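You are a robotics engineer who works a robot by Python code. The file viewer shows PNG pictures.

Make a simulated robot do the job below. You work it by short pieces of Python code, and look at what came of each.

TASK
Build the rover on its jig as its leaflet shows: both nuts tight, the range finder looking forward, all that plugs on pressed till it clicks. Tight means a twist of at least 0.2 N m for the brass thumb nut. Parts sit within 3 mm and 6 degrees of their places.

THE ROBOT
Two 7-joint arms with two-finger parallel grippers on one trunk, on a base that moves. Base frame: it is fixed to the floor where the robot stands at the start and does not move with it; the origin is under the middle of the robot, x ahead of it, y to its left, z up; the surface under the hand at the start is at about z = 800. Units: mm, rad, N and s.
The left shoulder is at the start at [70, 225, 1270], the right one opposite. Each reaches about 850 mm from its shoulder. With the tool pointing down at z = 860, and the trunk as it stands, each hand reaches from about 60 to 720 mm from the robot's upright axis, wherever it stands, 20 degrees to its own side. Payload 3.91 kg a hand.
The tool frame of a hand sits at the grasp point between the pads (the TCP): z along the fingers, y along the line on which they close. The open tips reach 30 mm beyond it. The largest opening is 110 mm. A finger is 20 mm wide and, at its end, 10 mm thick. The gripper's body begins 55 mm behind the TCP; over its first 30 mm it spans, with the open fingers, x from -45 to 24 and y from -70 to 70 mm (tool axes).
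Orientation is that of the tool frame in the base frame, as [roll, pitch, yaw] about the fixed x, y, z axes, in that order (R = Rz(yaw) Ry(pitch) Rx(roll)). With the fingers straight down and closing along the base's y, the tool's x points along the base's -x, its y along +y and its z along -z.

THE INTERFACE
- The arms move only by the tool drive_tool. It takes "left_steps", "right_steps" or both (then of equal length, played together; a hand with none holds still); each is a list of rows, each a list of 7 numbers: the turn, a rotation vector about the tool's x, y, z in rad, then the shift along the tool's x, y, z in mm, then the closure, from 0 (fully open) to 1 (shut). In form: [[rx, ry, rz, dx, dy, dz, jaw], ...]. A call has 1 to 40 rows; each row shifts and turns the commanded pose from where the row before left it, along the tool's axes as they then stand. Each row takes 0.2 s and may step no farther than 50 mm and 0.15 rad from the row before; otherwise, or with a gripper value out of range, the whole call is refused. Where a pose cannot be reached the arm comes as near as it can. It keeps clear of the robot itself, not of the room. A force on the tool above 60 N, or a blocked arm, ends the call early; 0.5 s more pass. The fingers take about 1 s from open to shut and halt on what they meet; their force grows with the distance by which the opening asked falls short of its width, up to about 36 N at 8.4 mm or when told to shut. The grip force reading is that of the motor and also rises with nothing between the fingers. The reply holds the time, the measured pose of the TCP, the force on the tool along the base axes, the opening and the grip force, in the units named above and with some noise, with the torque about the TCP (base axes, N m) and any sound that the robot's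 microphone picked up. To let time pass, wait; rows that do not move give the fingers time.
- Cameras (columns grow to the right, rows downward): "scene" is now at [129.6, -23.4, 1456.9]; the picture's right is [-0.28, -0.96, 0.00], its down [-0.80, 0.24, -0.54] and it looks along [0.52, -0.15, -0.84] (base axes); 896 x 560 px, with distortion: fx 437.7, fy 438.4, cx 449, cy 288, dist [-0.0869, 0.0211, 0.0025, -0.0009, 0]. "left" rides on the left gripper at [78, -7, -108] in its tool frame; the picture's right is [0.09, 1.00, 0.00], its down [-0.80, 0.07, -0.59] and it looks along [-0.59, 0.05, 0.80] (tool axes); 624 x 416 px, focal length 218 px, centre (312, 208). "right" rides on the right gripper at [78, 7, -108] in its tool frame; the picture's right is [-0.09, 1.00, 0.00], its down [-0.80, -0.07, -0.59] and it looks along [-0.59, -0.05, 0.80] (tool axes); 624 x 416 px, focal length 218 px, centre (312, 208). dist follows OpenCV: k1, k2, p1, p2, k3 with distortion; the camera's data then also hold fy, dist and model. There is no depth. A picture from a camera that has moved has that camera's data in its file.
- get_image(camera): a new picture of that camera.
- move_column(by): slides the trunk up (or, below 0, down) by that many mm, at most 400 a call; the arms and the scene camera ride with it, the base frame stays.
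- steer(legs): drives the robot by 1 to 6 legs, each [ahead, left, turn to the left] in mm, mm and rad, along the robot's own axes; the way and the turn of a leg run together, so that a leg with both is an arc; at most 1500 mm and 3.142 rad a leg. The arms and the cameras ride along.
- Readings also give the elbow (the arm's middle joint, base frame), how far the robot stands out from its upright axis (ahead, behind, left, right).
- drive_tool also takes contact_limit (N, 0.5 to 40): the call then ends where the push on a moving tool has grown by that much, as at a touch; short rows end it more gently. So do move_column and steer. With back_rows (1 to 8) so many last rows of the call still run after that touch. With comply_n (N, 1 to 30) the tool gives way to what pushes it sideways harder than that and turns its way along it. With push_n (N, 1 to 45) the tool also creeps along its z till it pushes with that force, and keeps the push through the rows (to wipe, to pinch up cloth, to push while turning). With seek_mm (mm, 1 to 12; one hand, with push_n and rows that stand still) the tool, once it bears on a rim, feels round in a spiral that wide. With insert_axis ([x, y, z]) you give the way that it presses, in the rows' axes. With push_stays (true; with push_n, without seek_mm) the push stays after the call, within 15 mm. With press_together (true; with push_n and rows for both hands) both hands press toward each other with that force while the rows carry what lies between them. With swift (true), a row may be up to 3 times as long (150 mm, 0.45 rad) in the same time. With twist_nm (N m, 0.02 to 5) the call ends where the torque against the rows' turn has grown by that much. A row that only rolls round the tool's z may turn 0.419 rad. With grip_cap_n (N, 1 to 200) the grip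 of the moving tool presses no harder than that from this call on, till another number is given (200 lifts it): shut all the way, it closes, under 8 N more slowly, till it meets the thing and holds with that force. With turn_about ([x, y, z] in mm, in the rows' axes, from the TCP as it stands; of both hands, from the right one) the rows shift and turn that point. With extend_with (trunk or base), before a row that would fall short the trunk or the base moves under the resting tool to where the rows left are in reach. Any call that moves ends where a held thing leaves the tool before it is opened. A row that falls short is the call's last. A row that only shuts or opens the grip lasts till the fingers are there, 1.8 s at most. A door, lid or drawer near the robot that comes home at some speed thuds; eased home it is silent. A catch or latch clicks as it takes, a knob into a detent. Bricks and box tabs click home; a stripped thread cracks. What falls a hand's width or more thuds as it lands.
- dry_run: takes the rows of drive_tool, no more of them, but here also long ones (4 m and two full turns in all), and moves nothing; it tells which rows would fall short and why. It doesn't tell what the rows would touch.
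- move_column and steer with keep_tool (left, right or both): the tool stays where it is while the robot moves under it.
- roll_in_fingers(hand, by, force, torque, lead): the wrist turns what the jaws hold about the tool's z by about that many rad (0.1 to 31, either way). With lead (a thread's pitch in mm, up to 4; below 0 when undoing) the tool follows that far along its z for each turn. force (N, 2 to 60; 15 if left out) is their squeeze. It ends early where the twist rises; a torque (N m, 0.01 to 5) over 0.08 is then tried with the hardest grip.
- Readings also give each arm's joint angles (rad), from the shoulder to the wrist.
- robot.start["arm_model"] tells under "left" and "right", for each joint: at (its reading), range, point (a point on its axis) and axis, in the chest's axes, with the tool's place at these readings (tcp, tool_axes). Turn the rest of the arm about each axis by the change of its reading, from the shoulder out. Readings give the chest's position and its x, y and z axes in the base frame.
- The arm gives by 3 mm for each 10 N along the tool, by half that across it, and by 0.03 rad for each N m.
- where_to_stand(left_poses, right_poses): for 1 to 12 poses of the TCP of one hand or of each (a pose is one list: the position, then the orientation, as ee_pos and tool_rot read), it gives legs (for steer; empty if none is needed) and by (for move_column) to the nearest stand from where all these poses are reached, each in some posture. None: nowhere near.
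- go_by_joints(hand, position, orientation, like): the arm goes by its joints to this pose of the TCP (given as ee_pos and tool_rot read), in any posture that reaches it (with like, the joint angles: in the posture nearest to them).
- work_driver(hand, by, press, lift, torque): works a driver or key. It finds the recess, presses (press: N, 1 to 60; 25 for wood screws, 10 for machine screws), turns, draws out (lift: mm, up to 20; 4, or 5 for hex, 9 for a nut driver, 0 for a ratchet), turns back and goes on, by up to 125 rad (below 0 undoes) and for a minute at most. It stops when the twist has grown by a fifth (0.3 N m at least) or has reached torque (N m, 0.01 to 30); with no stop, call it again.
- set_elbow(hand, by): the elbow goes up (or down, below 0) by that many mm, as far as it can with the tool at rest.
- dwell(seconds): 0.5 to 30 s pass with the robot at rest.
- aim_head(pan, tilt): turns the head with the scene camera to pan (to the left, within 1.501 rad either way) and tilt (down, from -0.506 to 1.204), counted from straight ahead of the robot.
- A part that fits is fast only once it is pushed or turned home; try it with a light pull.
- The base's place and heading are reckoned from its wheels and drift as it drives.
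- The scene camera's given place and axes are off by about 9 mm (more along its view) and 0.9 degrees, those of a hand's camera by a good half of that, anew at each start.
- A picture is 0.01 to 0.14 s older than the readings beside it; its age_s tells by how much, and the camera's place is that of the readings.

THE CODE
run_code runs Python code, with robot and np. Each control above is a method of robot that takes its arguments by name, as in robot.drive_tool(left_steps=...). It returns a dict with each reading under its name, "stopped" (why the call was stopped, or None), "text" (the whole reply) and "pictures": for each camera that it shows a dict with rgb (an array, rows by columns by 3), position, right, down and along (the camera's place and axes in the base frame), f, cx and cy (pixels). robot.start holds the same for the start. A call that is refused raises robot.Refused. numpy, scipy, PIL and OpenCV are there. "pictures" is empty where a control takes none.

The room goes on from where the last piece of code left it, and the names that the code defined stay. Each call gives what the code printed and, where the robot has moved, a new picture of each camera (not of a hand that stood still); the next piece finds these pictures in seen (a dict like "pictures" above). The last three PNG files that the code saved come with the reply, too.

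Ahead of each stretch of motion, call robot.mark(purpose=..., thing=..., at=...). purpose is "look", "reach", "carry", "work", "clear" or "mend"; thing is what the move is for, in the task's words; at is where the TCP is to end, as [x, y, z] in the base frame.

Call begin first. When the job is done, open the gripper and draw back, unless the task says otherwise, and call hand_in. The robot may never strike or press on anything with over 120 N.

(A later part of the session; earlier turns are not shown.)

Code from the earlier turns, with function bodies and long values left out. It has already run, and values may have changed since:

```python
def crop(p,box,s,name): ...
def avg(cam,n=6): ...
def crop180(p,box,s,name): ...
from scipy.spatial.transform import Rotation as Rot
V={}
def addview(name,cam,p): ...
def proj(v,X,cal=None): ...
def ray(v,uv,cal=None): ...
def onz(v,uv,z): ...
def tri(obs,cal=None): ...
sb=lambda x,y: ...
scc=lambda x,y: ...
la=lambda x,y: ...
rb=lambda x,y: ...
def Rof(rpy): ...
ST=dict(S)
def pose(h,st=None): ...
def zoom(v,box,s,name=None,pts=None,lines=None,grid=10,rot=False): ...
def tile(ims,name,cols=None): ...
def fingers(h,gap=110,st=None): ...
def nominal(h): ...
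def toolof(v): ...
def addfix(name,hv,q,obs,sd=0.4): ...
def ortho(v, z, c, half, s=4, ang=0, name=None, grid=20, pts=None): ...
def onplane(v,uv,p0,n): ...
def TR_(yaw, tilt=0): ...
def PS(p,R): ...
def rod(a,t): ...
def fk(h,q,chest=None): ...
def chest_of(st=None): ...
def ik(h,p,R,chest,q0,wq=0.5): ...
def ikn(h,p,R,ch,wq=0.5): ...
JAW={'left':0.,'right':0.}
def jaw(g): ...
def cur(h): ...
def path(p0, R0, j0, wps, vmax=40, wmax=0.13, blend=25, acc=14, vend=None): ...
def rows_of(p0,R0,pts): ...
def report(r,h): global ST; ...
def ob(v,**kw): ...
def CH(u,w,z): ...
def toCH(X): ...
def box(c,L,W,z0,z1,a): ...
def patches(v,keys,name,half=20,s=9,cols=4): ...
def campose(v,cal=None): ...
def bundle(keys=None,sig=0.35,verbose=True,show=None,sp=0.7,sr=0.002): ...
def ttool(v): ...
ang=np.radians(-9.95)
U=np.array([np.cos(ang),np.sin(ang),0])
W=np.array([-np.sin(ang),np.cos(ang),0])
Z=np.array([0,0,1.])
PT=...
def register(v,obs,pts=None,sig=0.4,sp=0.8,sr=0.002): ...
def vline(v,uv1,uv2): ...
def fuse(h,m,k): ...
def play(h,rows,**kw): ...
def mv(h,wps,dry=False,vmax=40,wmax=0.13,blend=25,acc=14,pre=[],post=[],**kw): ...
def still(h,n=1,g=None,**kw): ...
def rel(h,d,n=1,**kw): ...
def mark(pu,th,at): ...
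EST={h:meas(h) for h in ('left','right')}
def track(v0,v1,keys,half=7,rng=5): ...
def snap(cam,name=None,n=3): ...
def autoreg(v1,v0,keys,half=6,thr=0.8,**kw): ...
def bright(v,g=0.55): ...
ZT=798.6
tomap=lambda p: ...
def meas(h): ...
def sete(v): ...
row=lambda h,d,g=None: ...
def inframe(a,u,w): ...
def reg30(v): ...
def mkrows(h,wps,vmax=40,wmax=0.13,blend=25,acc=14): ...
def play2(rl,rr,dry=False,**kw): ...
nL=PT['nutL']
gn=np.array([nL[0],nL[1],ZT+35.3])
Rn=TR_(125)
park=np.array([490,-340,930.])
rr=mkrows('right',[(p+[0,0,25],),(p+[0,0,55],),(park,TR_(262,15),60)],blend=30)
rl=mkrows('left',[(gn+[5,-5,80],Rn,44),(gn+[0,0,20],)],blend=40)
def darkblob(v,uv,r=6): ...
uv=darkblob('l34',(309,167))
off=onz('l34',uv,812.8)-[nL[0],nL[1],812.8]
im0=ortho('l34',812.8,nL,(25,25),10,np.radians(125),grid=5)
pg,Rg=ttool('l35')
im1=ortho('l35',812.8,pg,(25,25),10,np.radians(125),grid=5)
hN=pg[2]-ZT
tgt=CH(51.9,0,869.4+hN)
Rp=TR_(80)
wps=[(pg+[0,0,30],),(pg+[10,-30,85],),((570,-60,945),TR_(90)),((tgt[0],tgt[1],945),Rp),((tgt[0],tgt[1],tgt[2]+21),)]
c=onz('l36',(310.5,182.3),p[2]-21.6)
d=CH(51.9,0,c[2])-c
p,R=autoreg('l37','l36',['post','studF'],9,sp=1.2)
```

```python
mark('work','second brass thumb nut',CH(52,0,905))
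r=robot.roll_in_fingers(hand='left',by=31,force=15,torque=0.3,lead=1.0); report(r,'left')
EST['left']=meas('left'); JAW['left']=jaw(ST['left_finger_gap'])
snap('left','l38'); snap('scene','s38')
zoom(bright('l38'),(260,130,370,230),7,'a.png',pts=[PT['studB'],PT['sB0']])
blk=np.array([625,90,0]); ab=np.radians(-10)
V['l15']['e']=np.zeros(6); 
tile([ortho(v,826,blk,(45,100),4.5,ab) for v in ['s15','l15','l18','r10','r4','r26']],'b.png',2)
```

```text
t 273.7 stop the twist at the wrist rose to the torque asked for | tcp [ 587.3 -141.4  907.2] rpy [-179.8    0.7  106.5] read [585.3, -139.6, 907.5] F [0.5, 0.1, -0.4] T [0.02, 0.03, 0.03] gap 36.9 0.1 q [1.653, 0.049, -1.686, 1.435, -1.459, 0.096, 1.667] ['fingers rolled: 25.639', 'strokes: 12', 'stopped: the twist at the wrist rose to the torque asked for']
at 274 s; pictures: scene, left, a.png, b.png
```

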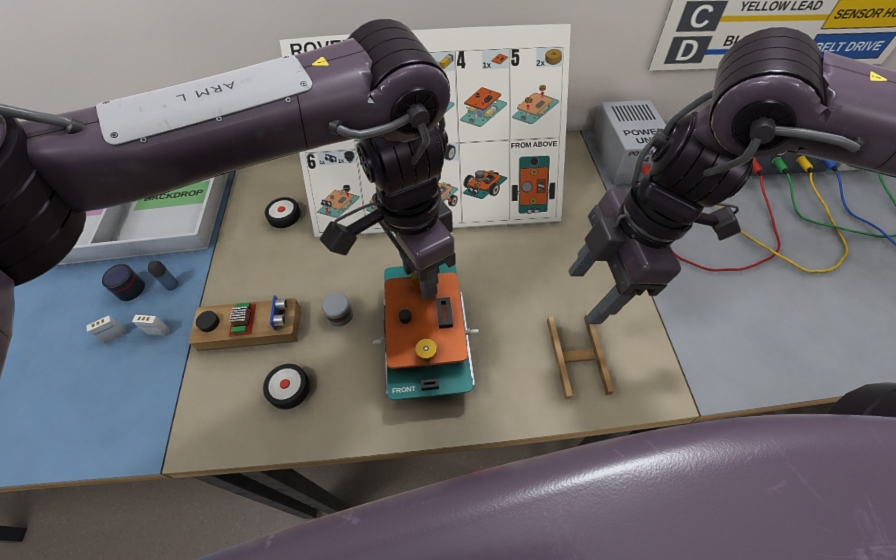

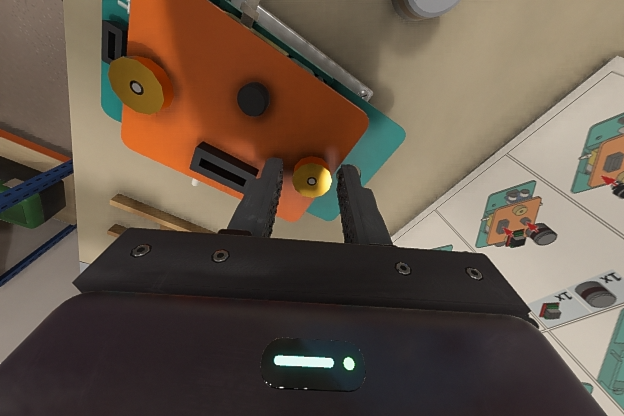

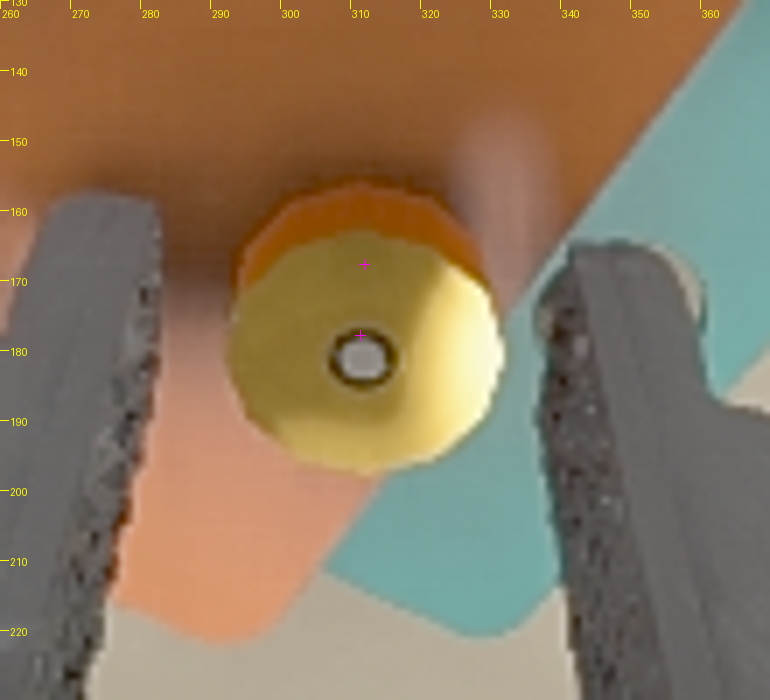

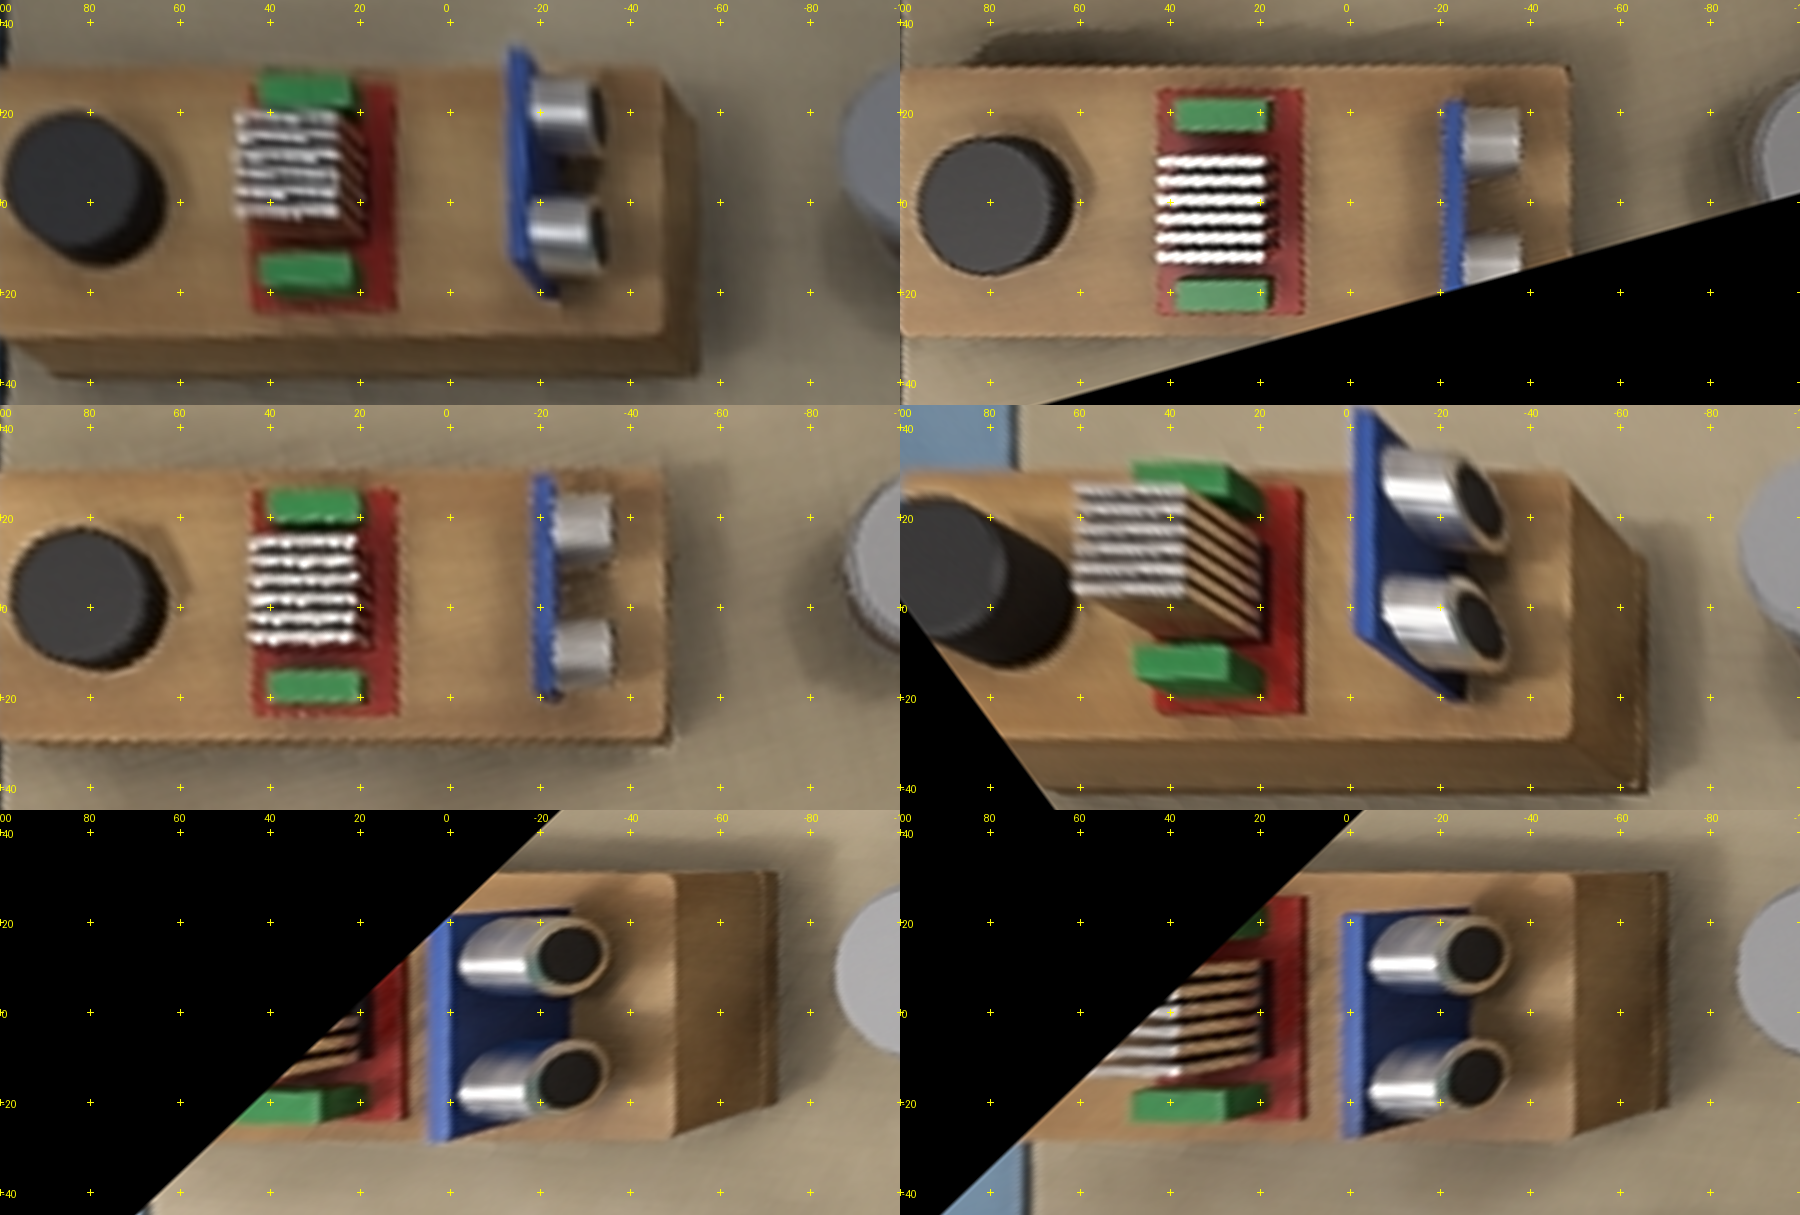

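```python
BK=lambda u,w,z:np.array([625,90,z])+inframe(-10,u,w)
p,R=EST['left']; grf=BK(1.0,-24.5,860.8); Rn=TR_(80)
wps=[(p+[0,0,25],),(p+[0,0,42],),(grf+[-5,-30,75],Rn,60),(grf+[0,0,50],),(grf+[0,0,26],)]
if mv('left',wps+[(grf,),(grf+60*Z,),(CH(-84,0,945),TR_(-10)),(CH(-84,0,885),)],blend=30,dry=True):
    mark('reach','range finder',grf); mv('left',wps,blend=30,vmax=32,acc=11)
    snap('left','l39'); snap('scene','s39'); print(EST['left'][0],grf)
    tile([ortho('l39',846.7,grf,(35,35),9,ab,grid=5),ortho('l39',824.6,grf,(35,35),9,ab,grid=5)],'a.png')
    tile([ortho('l39',846.7,BK(0,55,0),(35,50),8,ab,grid=10),ortho('l39',826.5,BK(0,55,0),(35,50),8,ab,grid=10)],'b.png')
```

```text
26 every row is in reach
t 276.5 stop None | tcp [620.9  67.8 886.5] rpy [179.9  -0.2  80.2] read [620.0, 68.6, 885.4] F [0.5, -0.4, 0.2] T [0.0, 0.0, -0.01] gap 59.9 0.1 q [1.955, 0.515, -2.18, 1.737, -1.11, 0.257, 1.004] ["left joints allow a turn about the tool's z of: [4.189, -2.094]"]
[621.82  65.74 886.67] [621.73  65.7  860.8 ]
at 276 s; pictures: scene, left, a.png, b.png
```

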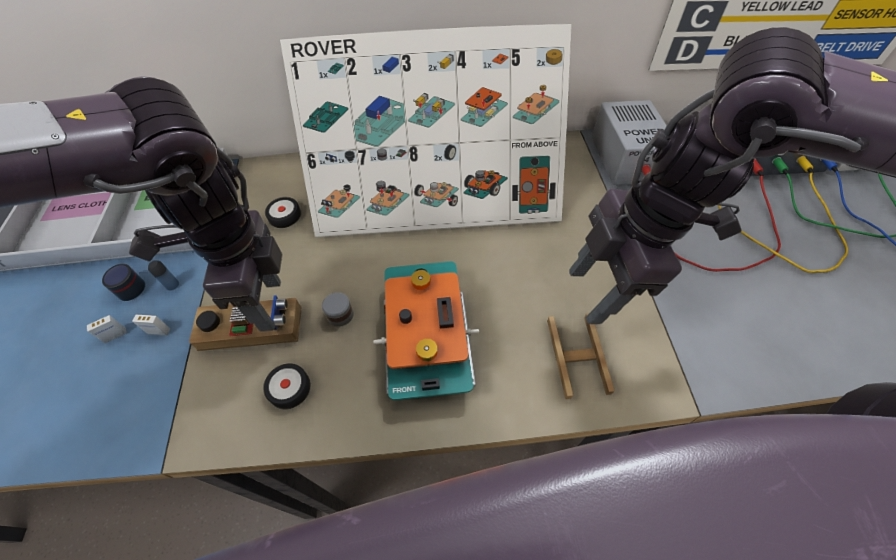

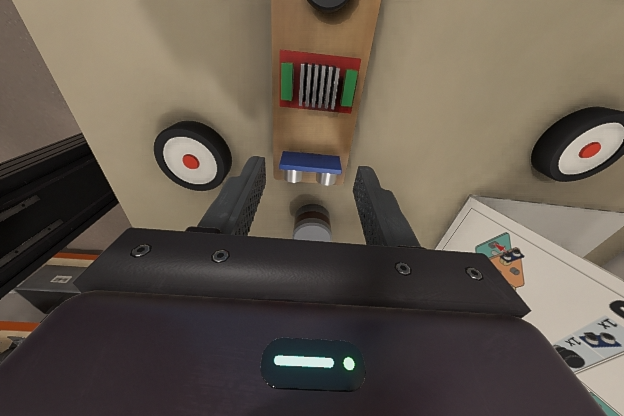

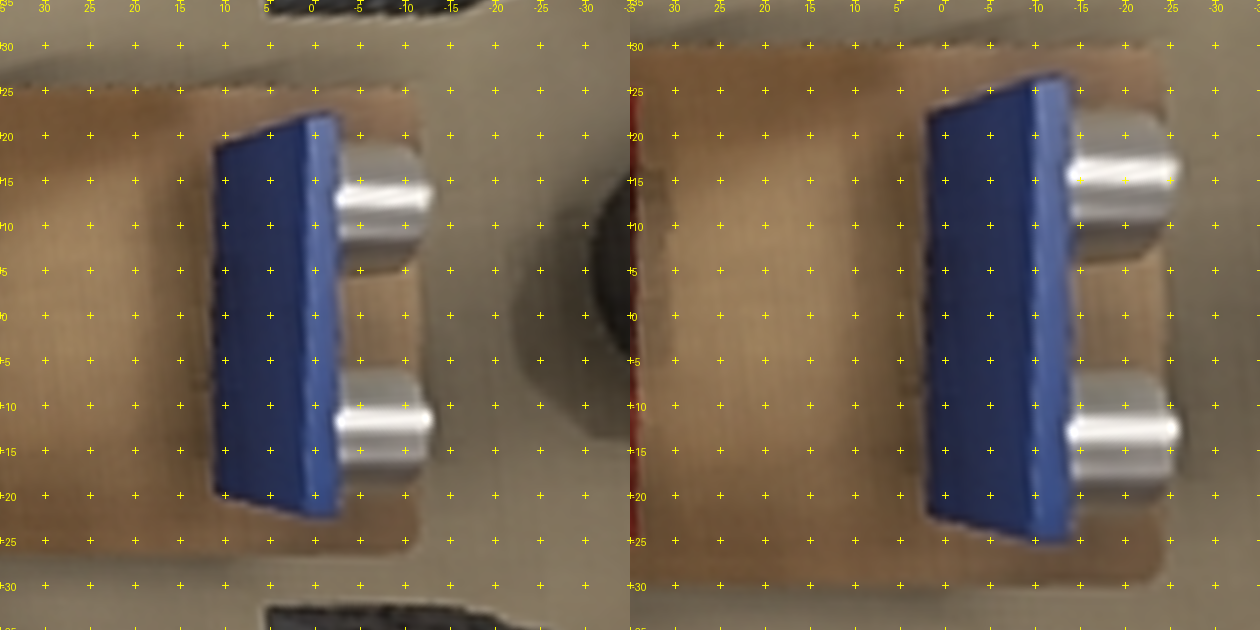

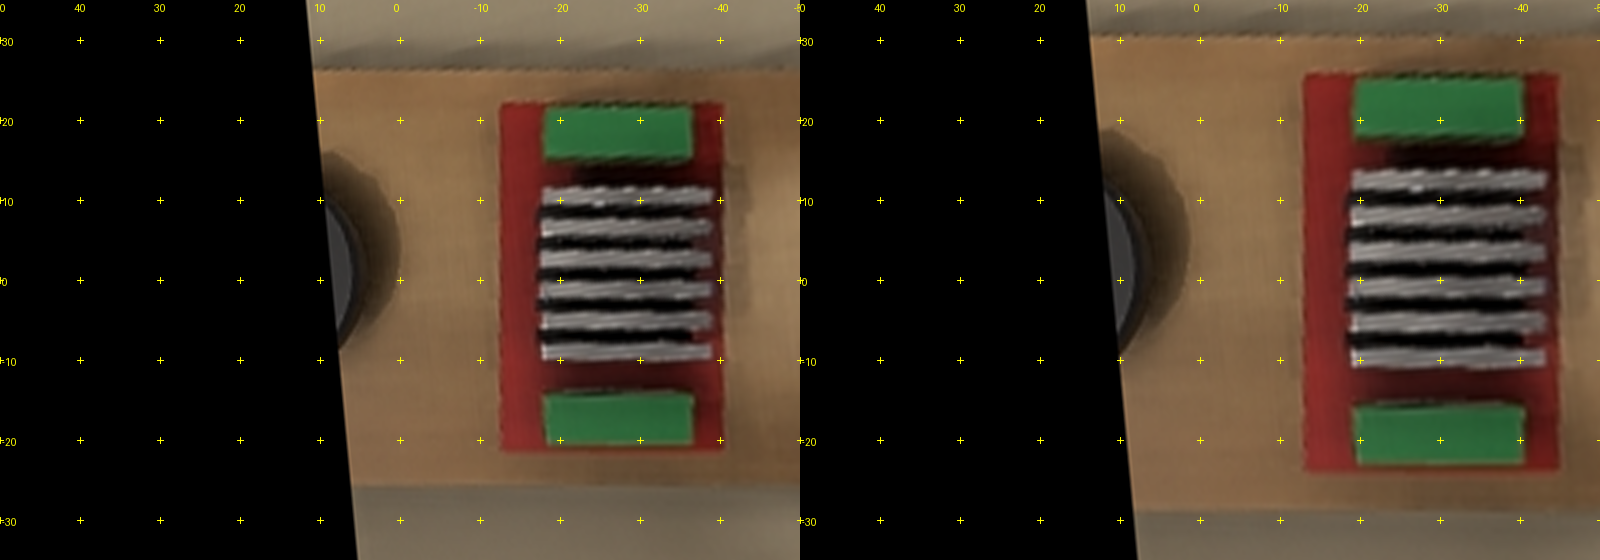

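```python
r=mv('left',[(grf-0.3*W,Rn)],vmax=8,acc=6,contact_limit=6)
still('left',1,0)
snap('left','l40'); pg,Rg=ttool('l40'); print(pg)
tgt=CH(-84,0,852.7+pg[2]-824.6); mark('carry','range finder',tgt)
r=mv('left',[(pg+26*Z,)],vmax=8,acc=5,contact_limit=8)
snap('left','l41'); snap('scene','s41')
tile([zoom(bright(v,.7),(250,130,370,220),7) for v in ['l40','l41']],'a.png')
tile([zoom(v,(180,260,330,370),5.5) for v in ['s34','s41']],'b.png')
```

```text
t 278.1 stop None | tcp [619.   68.  861.5] rpy [180.   -0.1  80.2] read [619.4, 68.8, 860.9] F [0.1, 0.2, -0.7] T [0.03, -0.02, -0.01] gap 59.9 0.0 q [1.897, 0.506, -2.196, 1.717, -1.075, 0.213, 0.998] ["left joints allow a turn about the tool's z of: [4.189, -2.094]"]
t 279.2 stop None | tcp [619.7  66.  860.2] rpy [-180.     0.3   80.3] read [619.7, 68.4, 860.9] F [-1.5, -1.0, 1.0] T [0.01, 0.02, -0.01] gap 43.5 36.0 q [1.895, 0.508, -2.192, 1.712, -1.075, 0.218, 0.993] ["left joints allow a turn about the tool's z of: [4.189, -2.094]"]
[621.31  65.32 861.08]
t 280.9 stop None | tcp [620.7  67.8 887.5] rpy [-179.9    0.1   80.3] read [619.8, 68.4, 886.8] F [0.1, -0.1, -0.4] T [0.02, 0.01, 0.01] gap 43.5 36.2 q [1.958, 0.518, -2.185, 1.737, -1.105, 0.264, 1.0] ["left joints allow a turn about the tool's z of: [4.189, -2.094]"]
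at 281 s; pictures: scene, left, a.png, b.png
```

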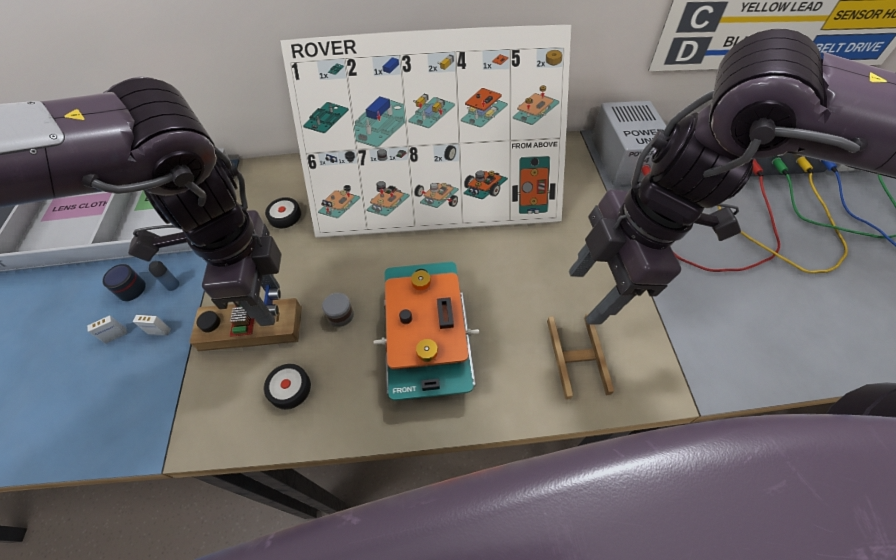

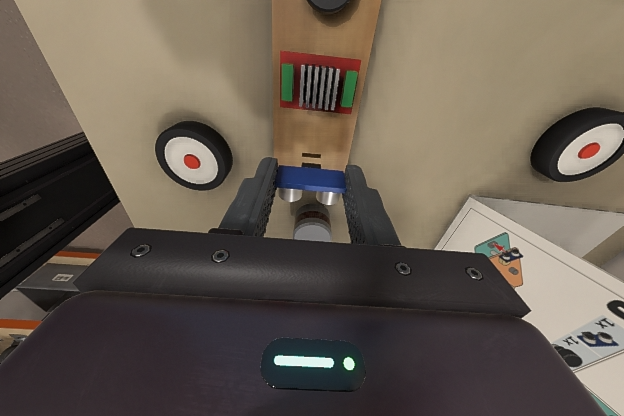

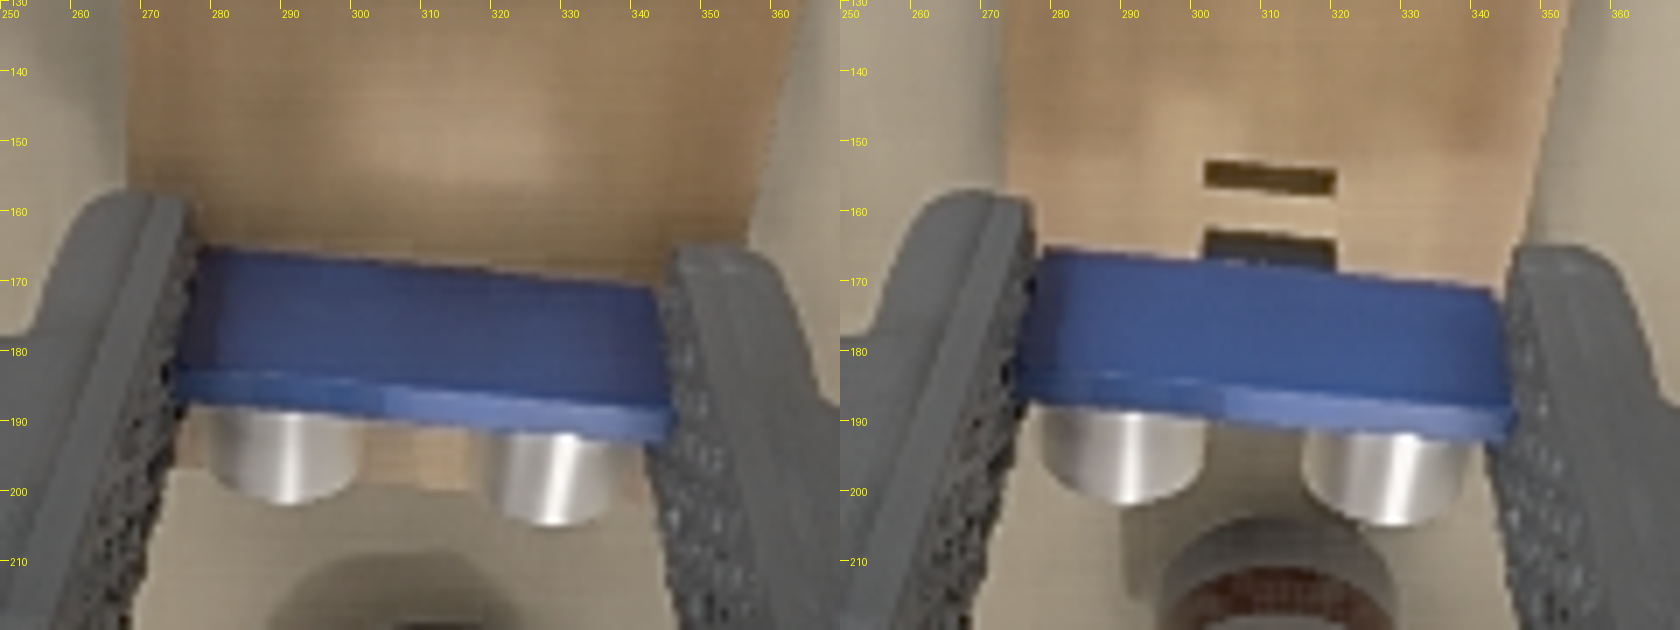

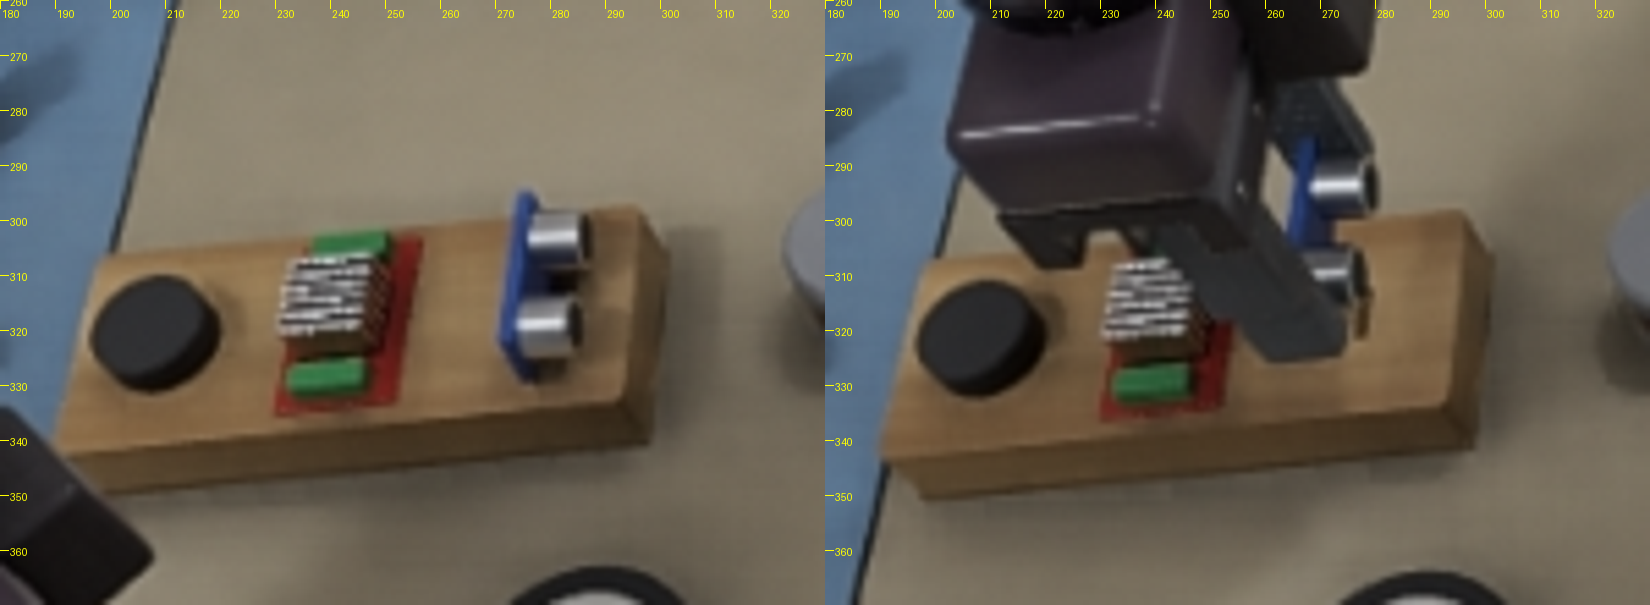

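```python
def intool(v,uv,zt):
    p,R=ttool(v); return R.T@(onplane(v,uv,p+R[:,2]*zt,R[:,2])-p)
for uv,zt in [((279,165),36.5),((343,171),36.5),((275.3,182),14.4),((346.3,188.5),14.4),((275.3,187),14.4),((346,193.2),14.4),((302,162.6),44.5),((320.8,164.2),44.5)]: print(intool('l41',uv,zt))
for uv in [(302,152.7),(320.8,154.3),(320.8,158),(302,156.4)]: print('slot',intool('l41',uv,62.5))
wps=[(EST['left'][0]+[-15,-20,35],),(CH(-86,45,932),TR_(5)),(CH(-84,0,930),TR_(-9.95)),(CH(-84,0,902),)]
if mv('left',wps,blend=25,dry=True):
    mv('left',wps,blend=25,vmax=32,acc=10,post=[[0,0,0,0,0,0,1.0]])
    snap('left','l42'); snap('scene','s42'); snap('right','r42'); print(toCH(EST['left'][0]))
    zoom(bright('l42',.7),(230,80,390,220),7,'a.png',pts=[PT['sock'],PT['studF']],lines=box(CH(-84,0,0),22.4,11.4,852.7,852.7,ang+np.pi/2))
    zoom(bright('s42',.7),(385,345,480,410),10,'b.png',pts=[PT['sock']])
```

```text
[  2.17 -22.35  36.5 ]
[ 1.91 22.34 36.5 ]
[  1.5  -21.72  14.4 ]
[ 1.16 22.21 14.4 ]
[ -2.07 -21.75  14.4 ]
[-2.28 22.67 14.4 ]
[ 1.73 -6.79 44.5 ]
[ 1.79  6.89 44.5 ]
slot [ 1.72 -7.62 62.5 ]
slot [ 1.82  7.31 62.5 ]
slot [-1.29  7.67 62.5 ]
slot [-1.38 -7.42 62.5 ]
17 every row is in reach
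t 285.1 stop None | tcp [ 454.4 -115.9  900.3] rpy [179.8  -0.1 -10. ] read [453.9, -114.3, 899.0] F [-0.2, 0.6, -0.9] T [0.05, 0.01, -0.02] gap 43.5 35.7 q [2.07, 0.038, -2.023, 2.044, -0.969, 0.255, 0.218] ["left joints allow a turn about the tool's z of: [3.142, -2.793]"]
[-83.55   0.5  901.36]
at 285 s; pictures: scene, left, a.png, b.png
```

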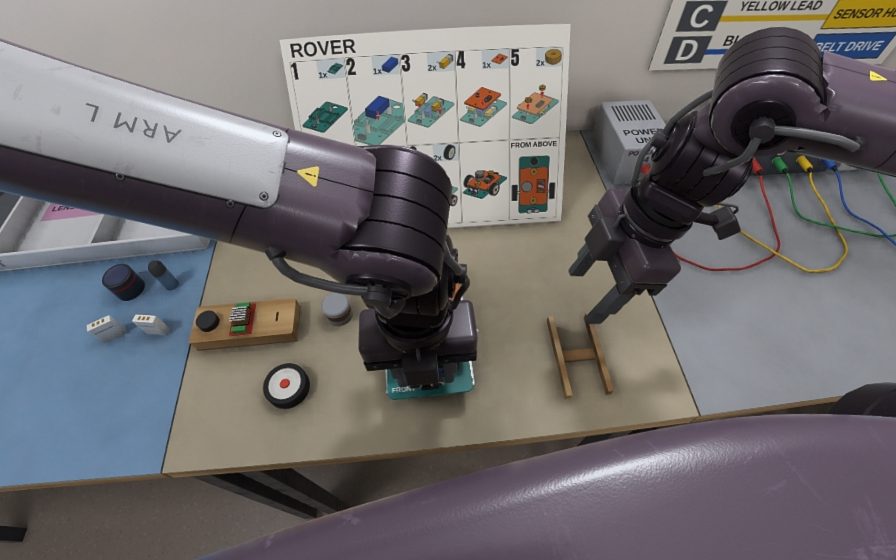

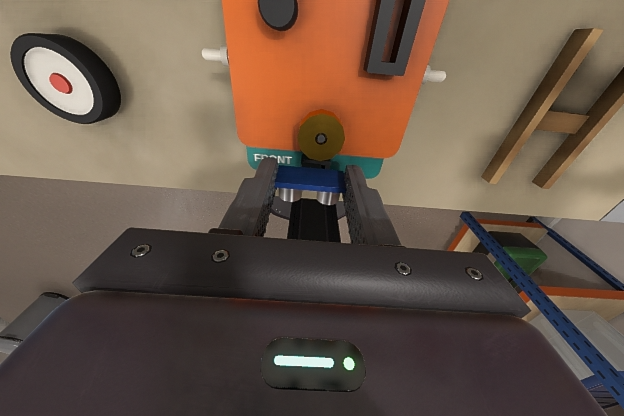

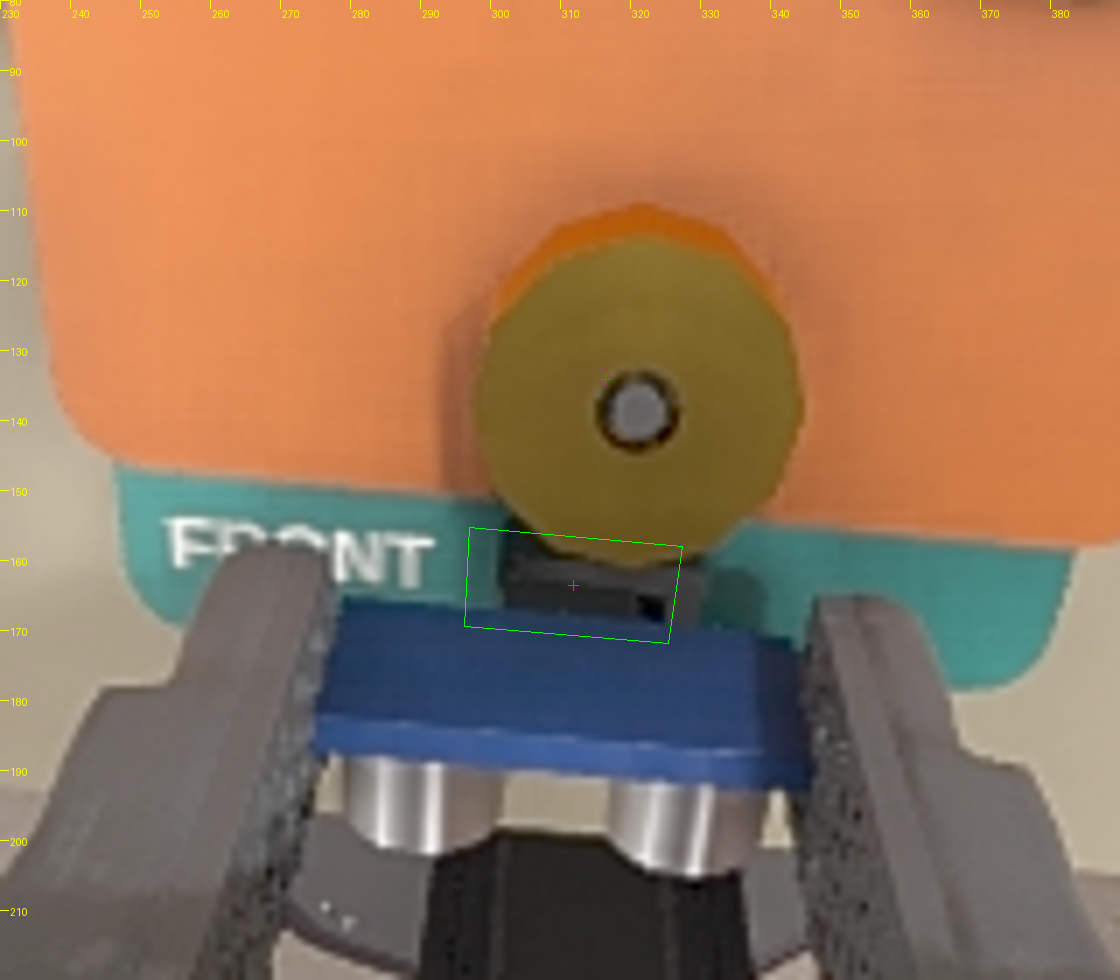

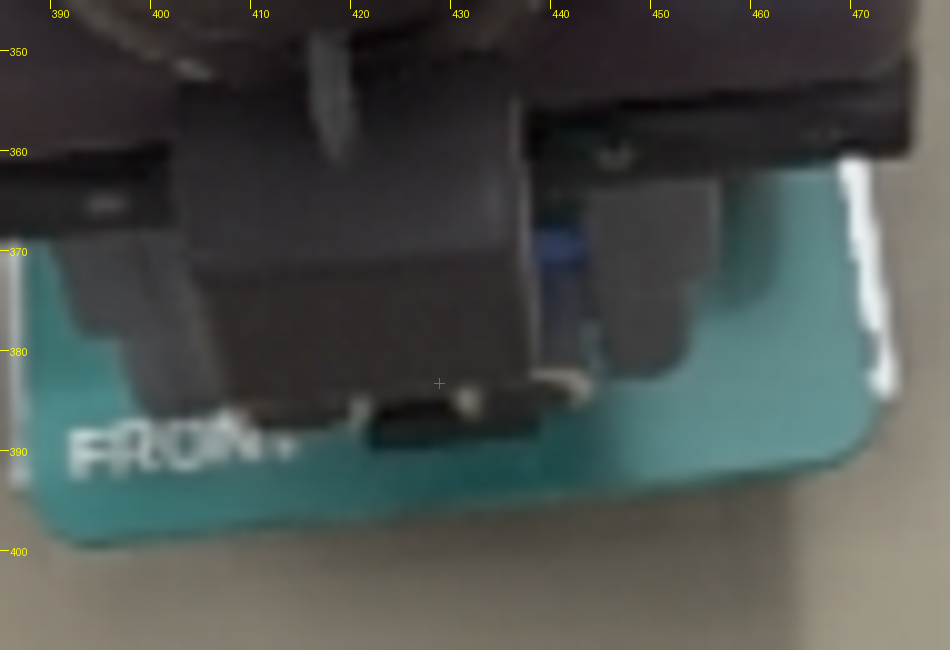

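```python
for uv in [(222,48.7),(245.8,46.1),(247.7,53),(223.3,55.8),(251,38),(255,58.8)]: print('r10 slot',toCH(onz('r10',uv,852.7)))
for uv in [(406.3,206.8),(410.7,206.6),(407.3,219.8),(403.5,220.2)]: print('r8 slot',toCH(onz('r8',uv,852.7)))
t=track('l39','l42',['wh1'],9); print(t)
o={k:tuple(proj('l42',PT[k]+d)) for k,(d,m) in t.items()}; o['studF']=(321.2,138.7)
PT['slotRR']=CH(-82.1,-7.4,852.7); o['slotRR']=(325,164.7)
register('l42',o,sp=1.5); p,R=ttool('l42')
print('plug',toCH(p+R@[0.1,0,44.5]))
tile([ortho(bright('l42',.6),852.7,CH(-84,0,0),(20,30),14,ang,grid=5),ortho('l42',869.4,CH(-30,0,0),(50,60),6,ang,grid=10)],'a.png')
```

```text
r10 slot [-85.08  -6.99 852.7 ]
r10 slot [-85.09   6.73 852.7 ]
r10 slot [-81.89   6.96 852.7 ]
r10 slot [-81.8   -7.36 852.7 ]
r10 slot [-88.37  10.56 852.7 ]
r10 slot [-78.84  10.45 852.7 ]
r8 slot [-82.01  -7.06 852.7 ]
r8 slot [-85.44  -6.96 852.7 ]
r8 slot [-85.18   6.82 852.7 ]
r8 slot [-82.12   6.99 852.7 ]
{'wh1': (array([-2.75, -1.75,  0.  ]), 0.88)}
l42 e [ 0.05  0.05 -0.14] [2.36 0.34 0.85] res [0.2 0.3 0.5] tool in CH [-81.56   3.24 901.19] [179.8   -0.08 -10.09]
plug [-81.39   3.09 856.69]
at 285 s; pictures: a.png
```

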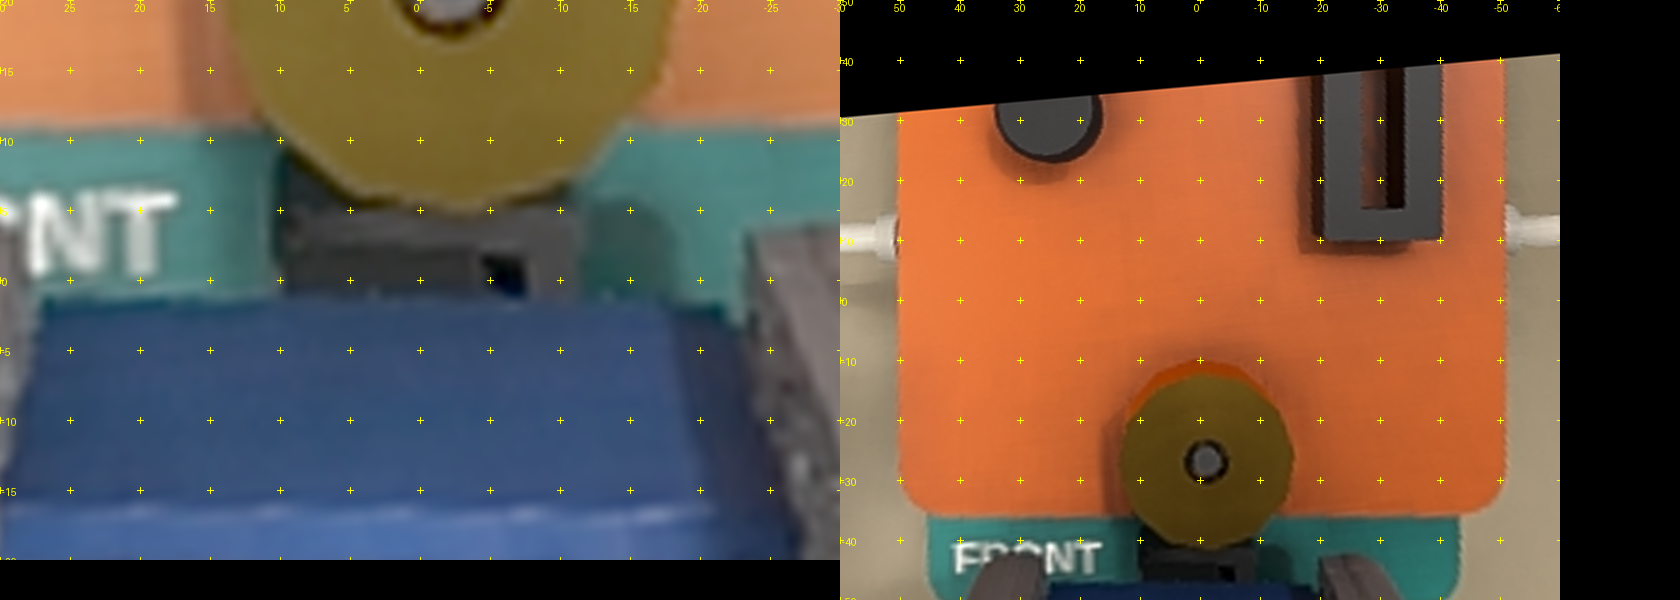

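```python
print('jig block',[toCH(onz('r18',uv,802)) for uv in [(252,139.3),(383,128)]])
fuse('left',ttool('l42'),0.85)
play('left',[row('left',-2.0*U-3.2*W-2*Z),row('left',0*Z)])
snap('left','l43'); p,R=autoreg('l43','l42',['studF','wh1'],9,sp=1.2); print('plug',toCH(p+R@[0.1,0,44.5]))
tile([ortho(bright('l43',.6),852.7,CH(-84,0,0),(20,30),14,ang,grid=5),zoom(bright('l43',.5),(290,148,335,178),18)],'a.png')
```

```text
jig block [array([ 61.58, -40.23, 802.  ]), array([-60.79, -40.04, 802.  ])]
t 285.6 stop None | tcp [ 450.2 -118.6  898.4] rpy [179.8  -0.1 -10. ] read [452.4, -117.3, 897.7] F [-0.1, -0.5, -0.2] T [-0.01, -0.02, 0.04] gap 43.5 35.6 q [2.065, 0.028, -2.018, 2.044, -0.969, 0.25, 0.23] ["left joints allow a turn about the tool's z of: [3.142, -2.793]"]
l43 e [ 0.01  0.02 -0.13] [3.04 0.16 0.85] res [0.1 0.1] tool in CH [-84.52  -0.18 899.28] [179.81  -0.12 -10.12]
plug [-84.32  -0.33 854.78]
at 286 s; pictures: scene, left, a.png
```

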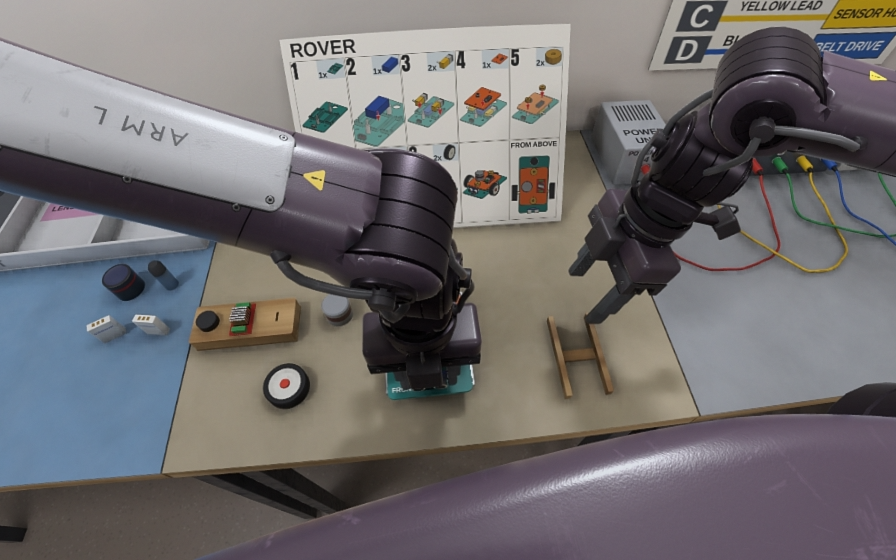

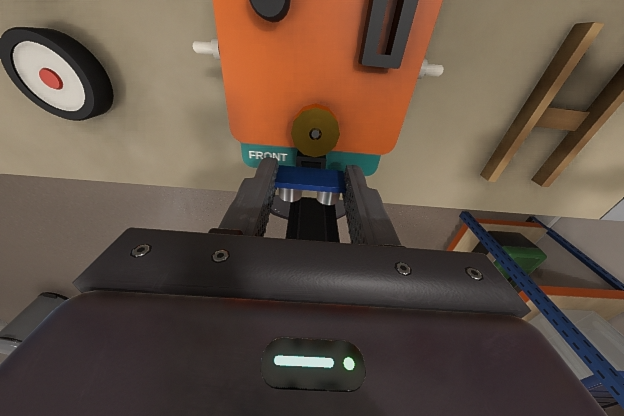

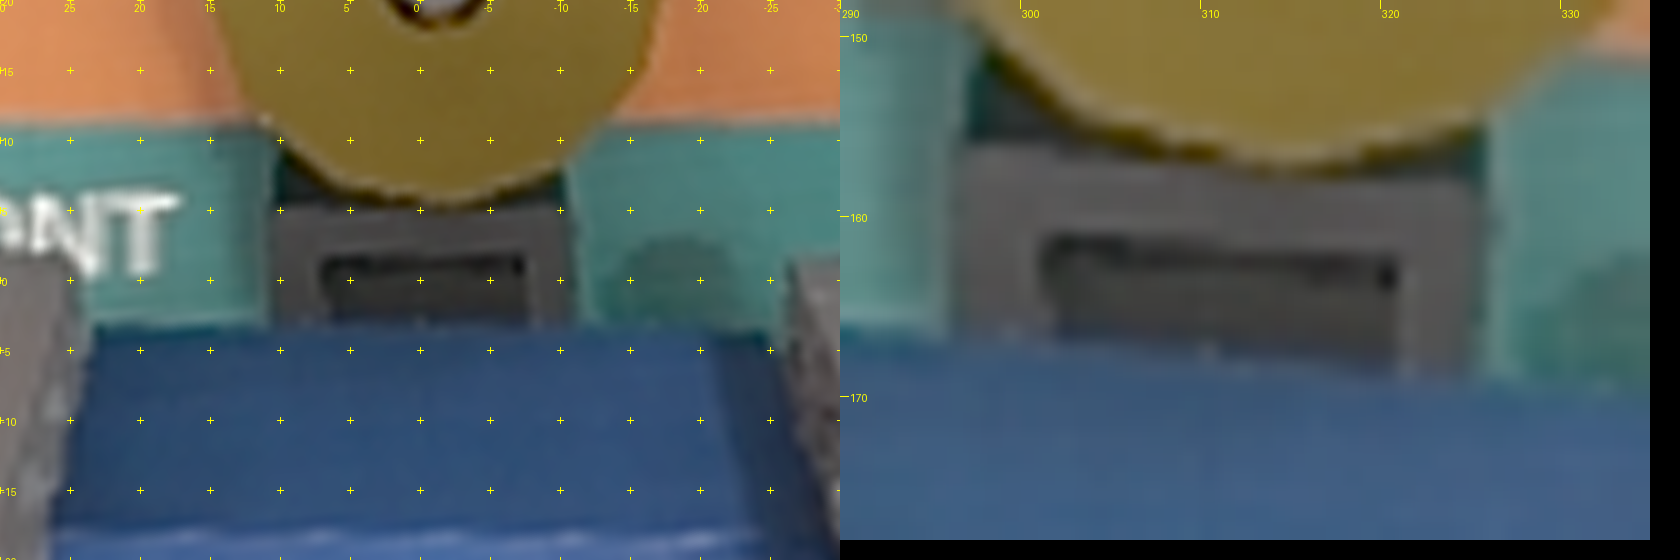

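```python
fuse('left',ttool('l43'),0.8)
mark('work','range finder',CH(-84,0,889.2))
r=play('left',[row('left',-1.5*Z)]*8,contact_limit=7)
snap('left','l44'); snap('right','r44'); p,R=autoreg('l44','l42',['studF','wh1'],9,sp=1.2); print('plug',toCH(p+R@[0.1,0,44.5]))
tile([zoom(bright('l44',.6),(250,120,380,210),6),zoom(bright('r44',.7),(265,195,385,260),7)],'a.png')
```

```text
t 288.0 stop stopped in row 8 (left hand): the force on the tool changed by as much as was asked; the commanded pose now lies on the row's line, as far along as the tool got | tcp [ 450.8 -117.8  888.6] rpy [179.9   0.  -10.1] read [451.6, -117.6, 886.9] F [5.5, 0.7, -0.6] T [0.07, 0.1, -0.09] gap 43.5 36.1 q [2.044, 0.016, -2.035, 2.035, -0.962, 0.229, 0.225] ["left joints allow a turn about the tool's z of: [2.967, -2.793]", 'heard: snap', "stopped in row 8 (left hand): the force on the tool changed by as much as was asked; the commanded pose now lies on the row's line, as far along as the tool got"]
l44 e [ 0.06 -0.02 -0.07] [ 2.57 -0.49  0.71] res [0.1 0.2] tool in CH [-84.37   0.   889.35] [179.92   0.01 -10.16]
plug [-84.27  -0.06 844.85]
at 288 s; pictures: scene, left, a.png
```

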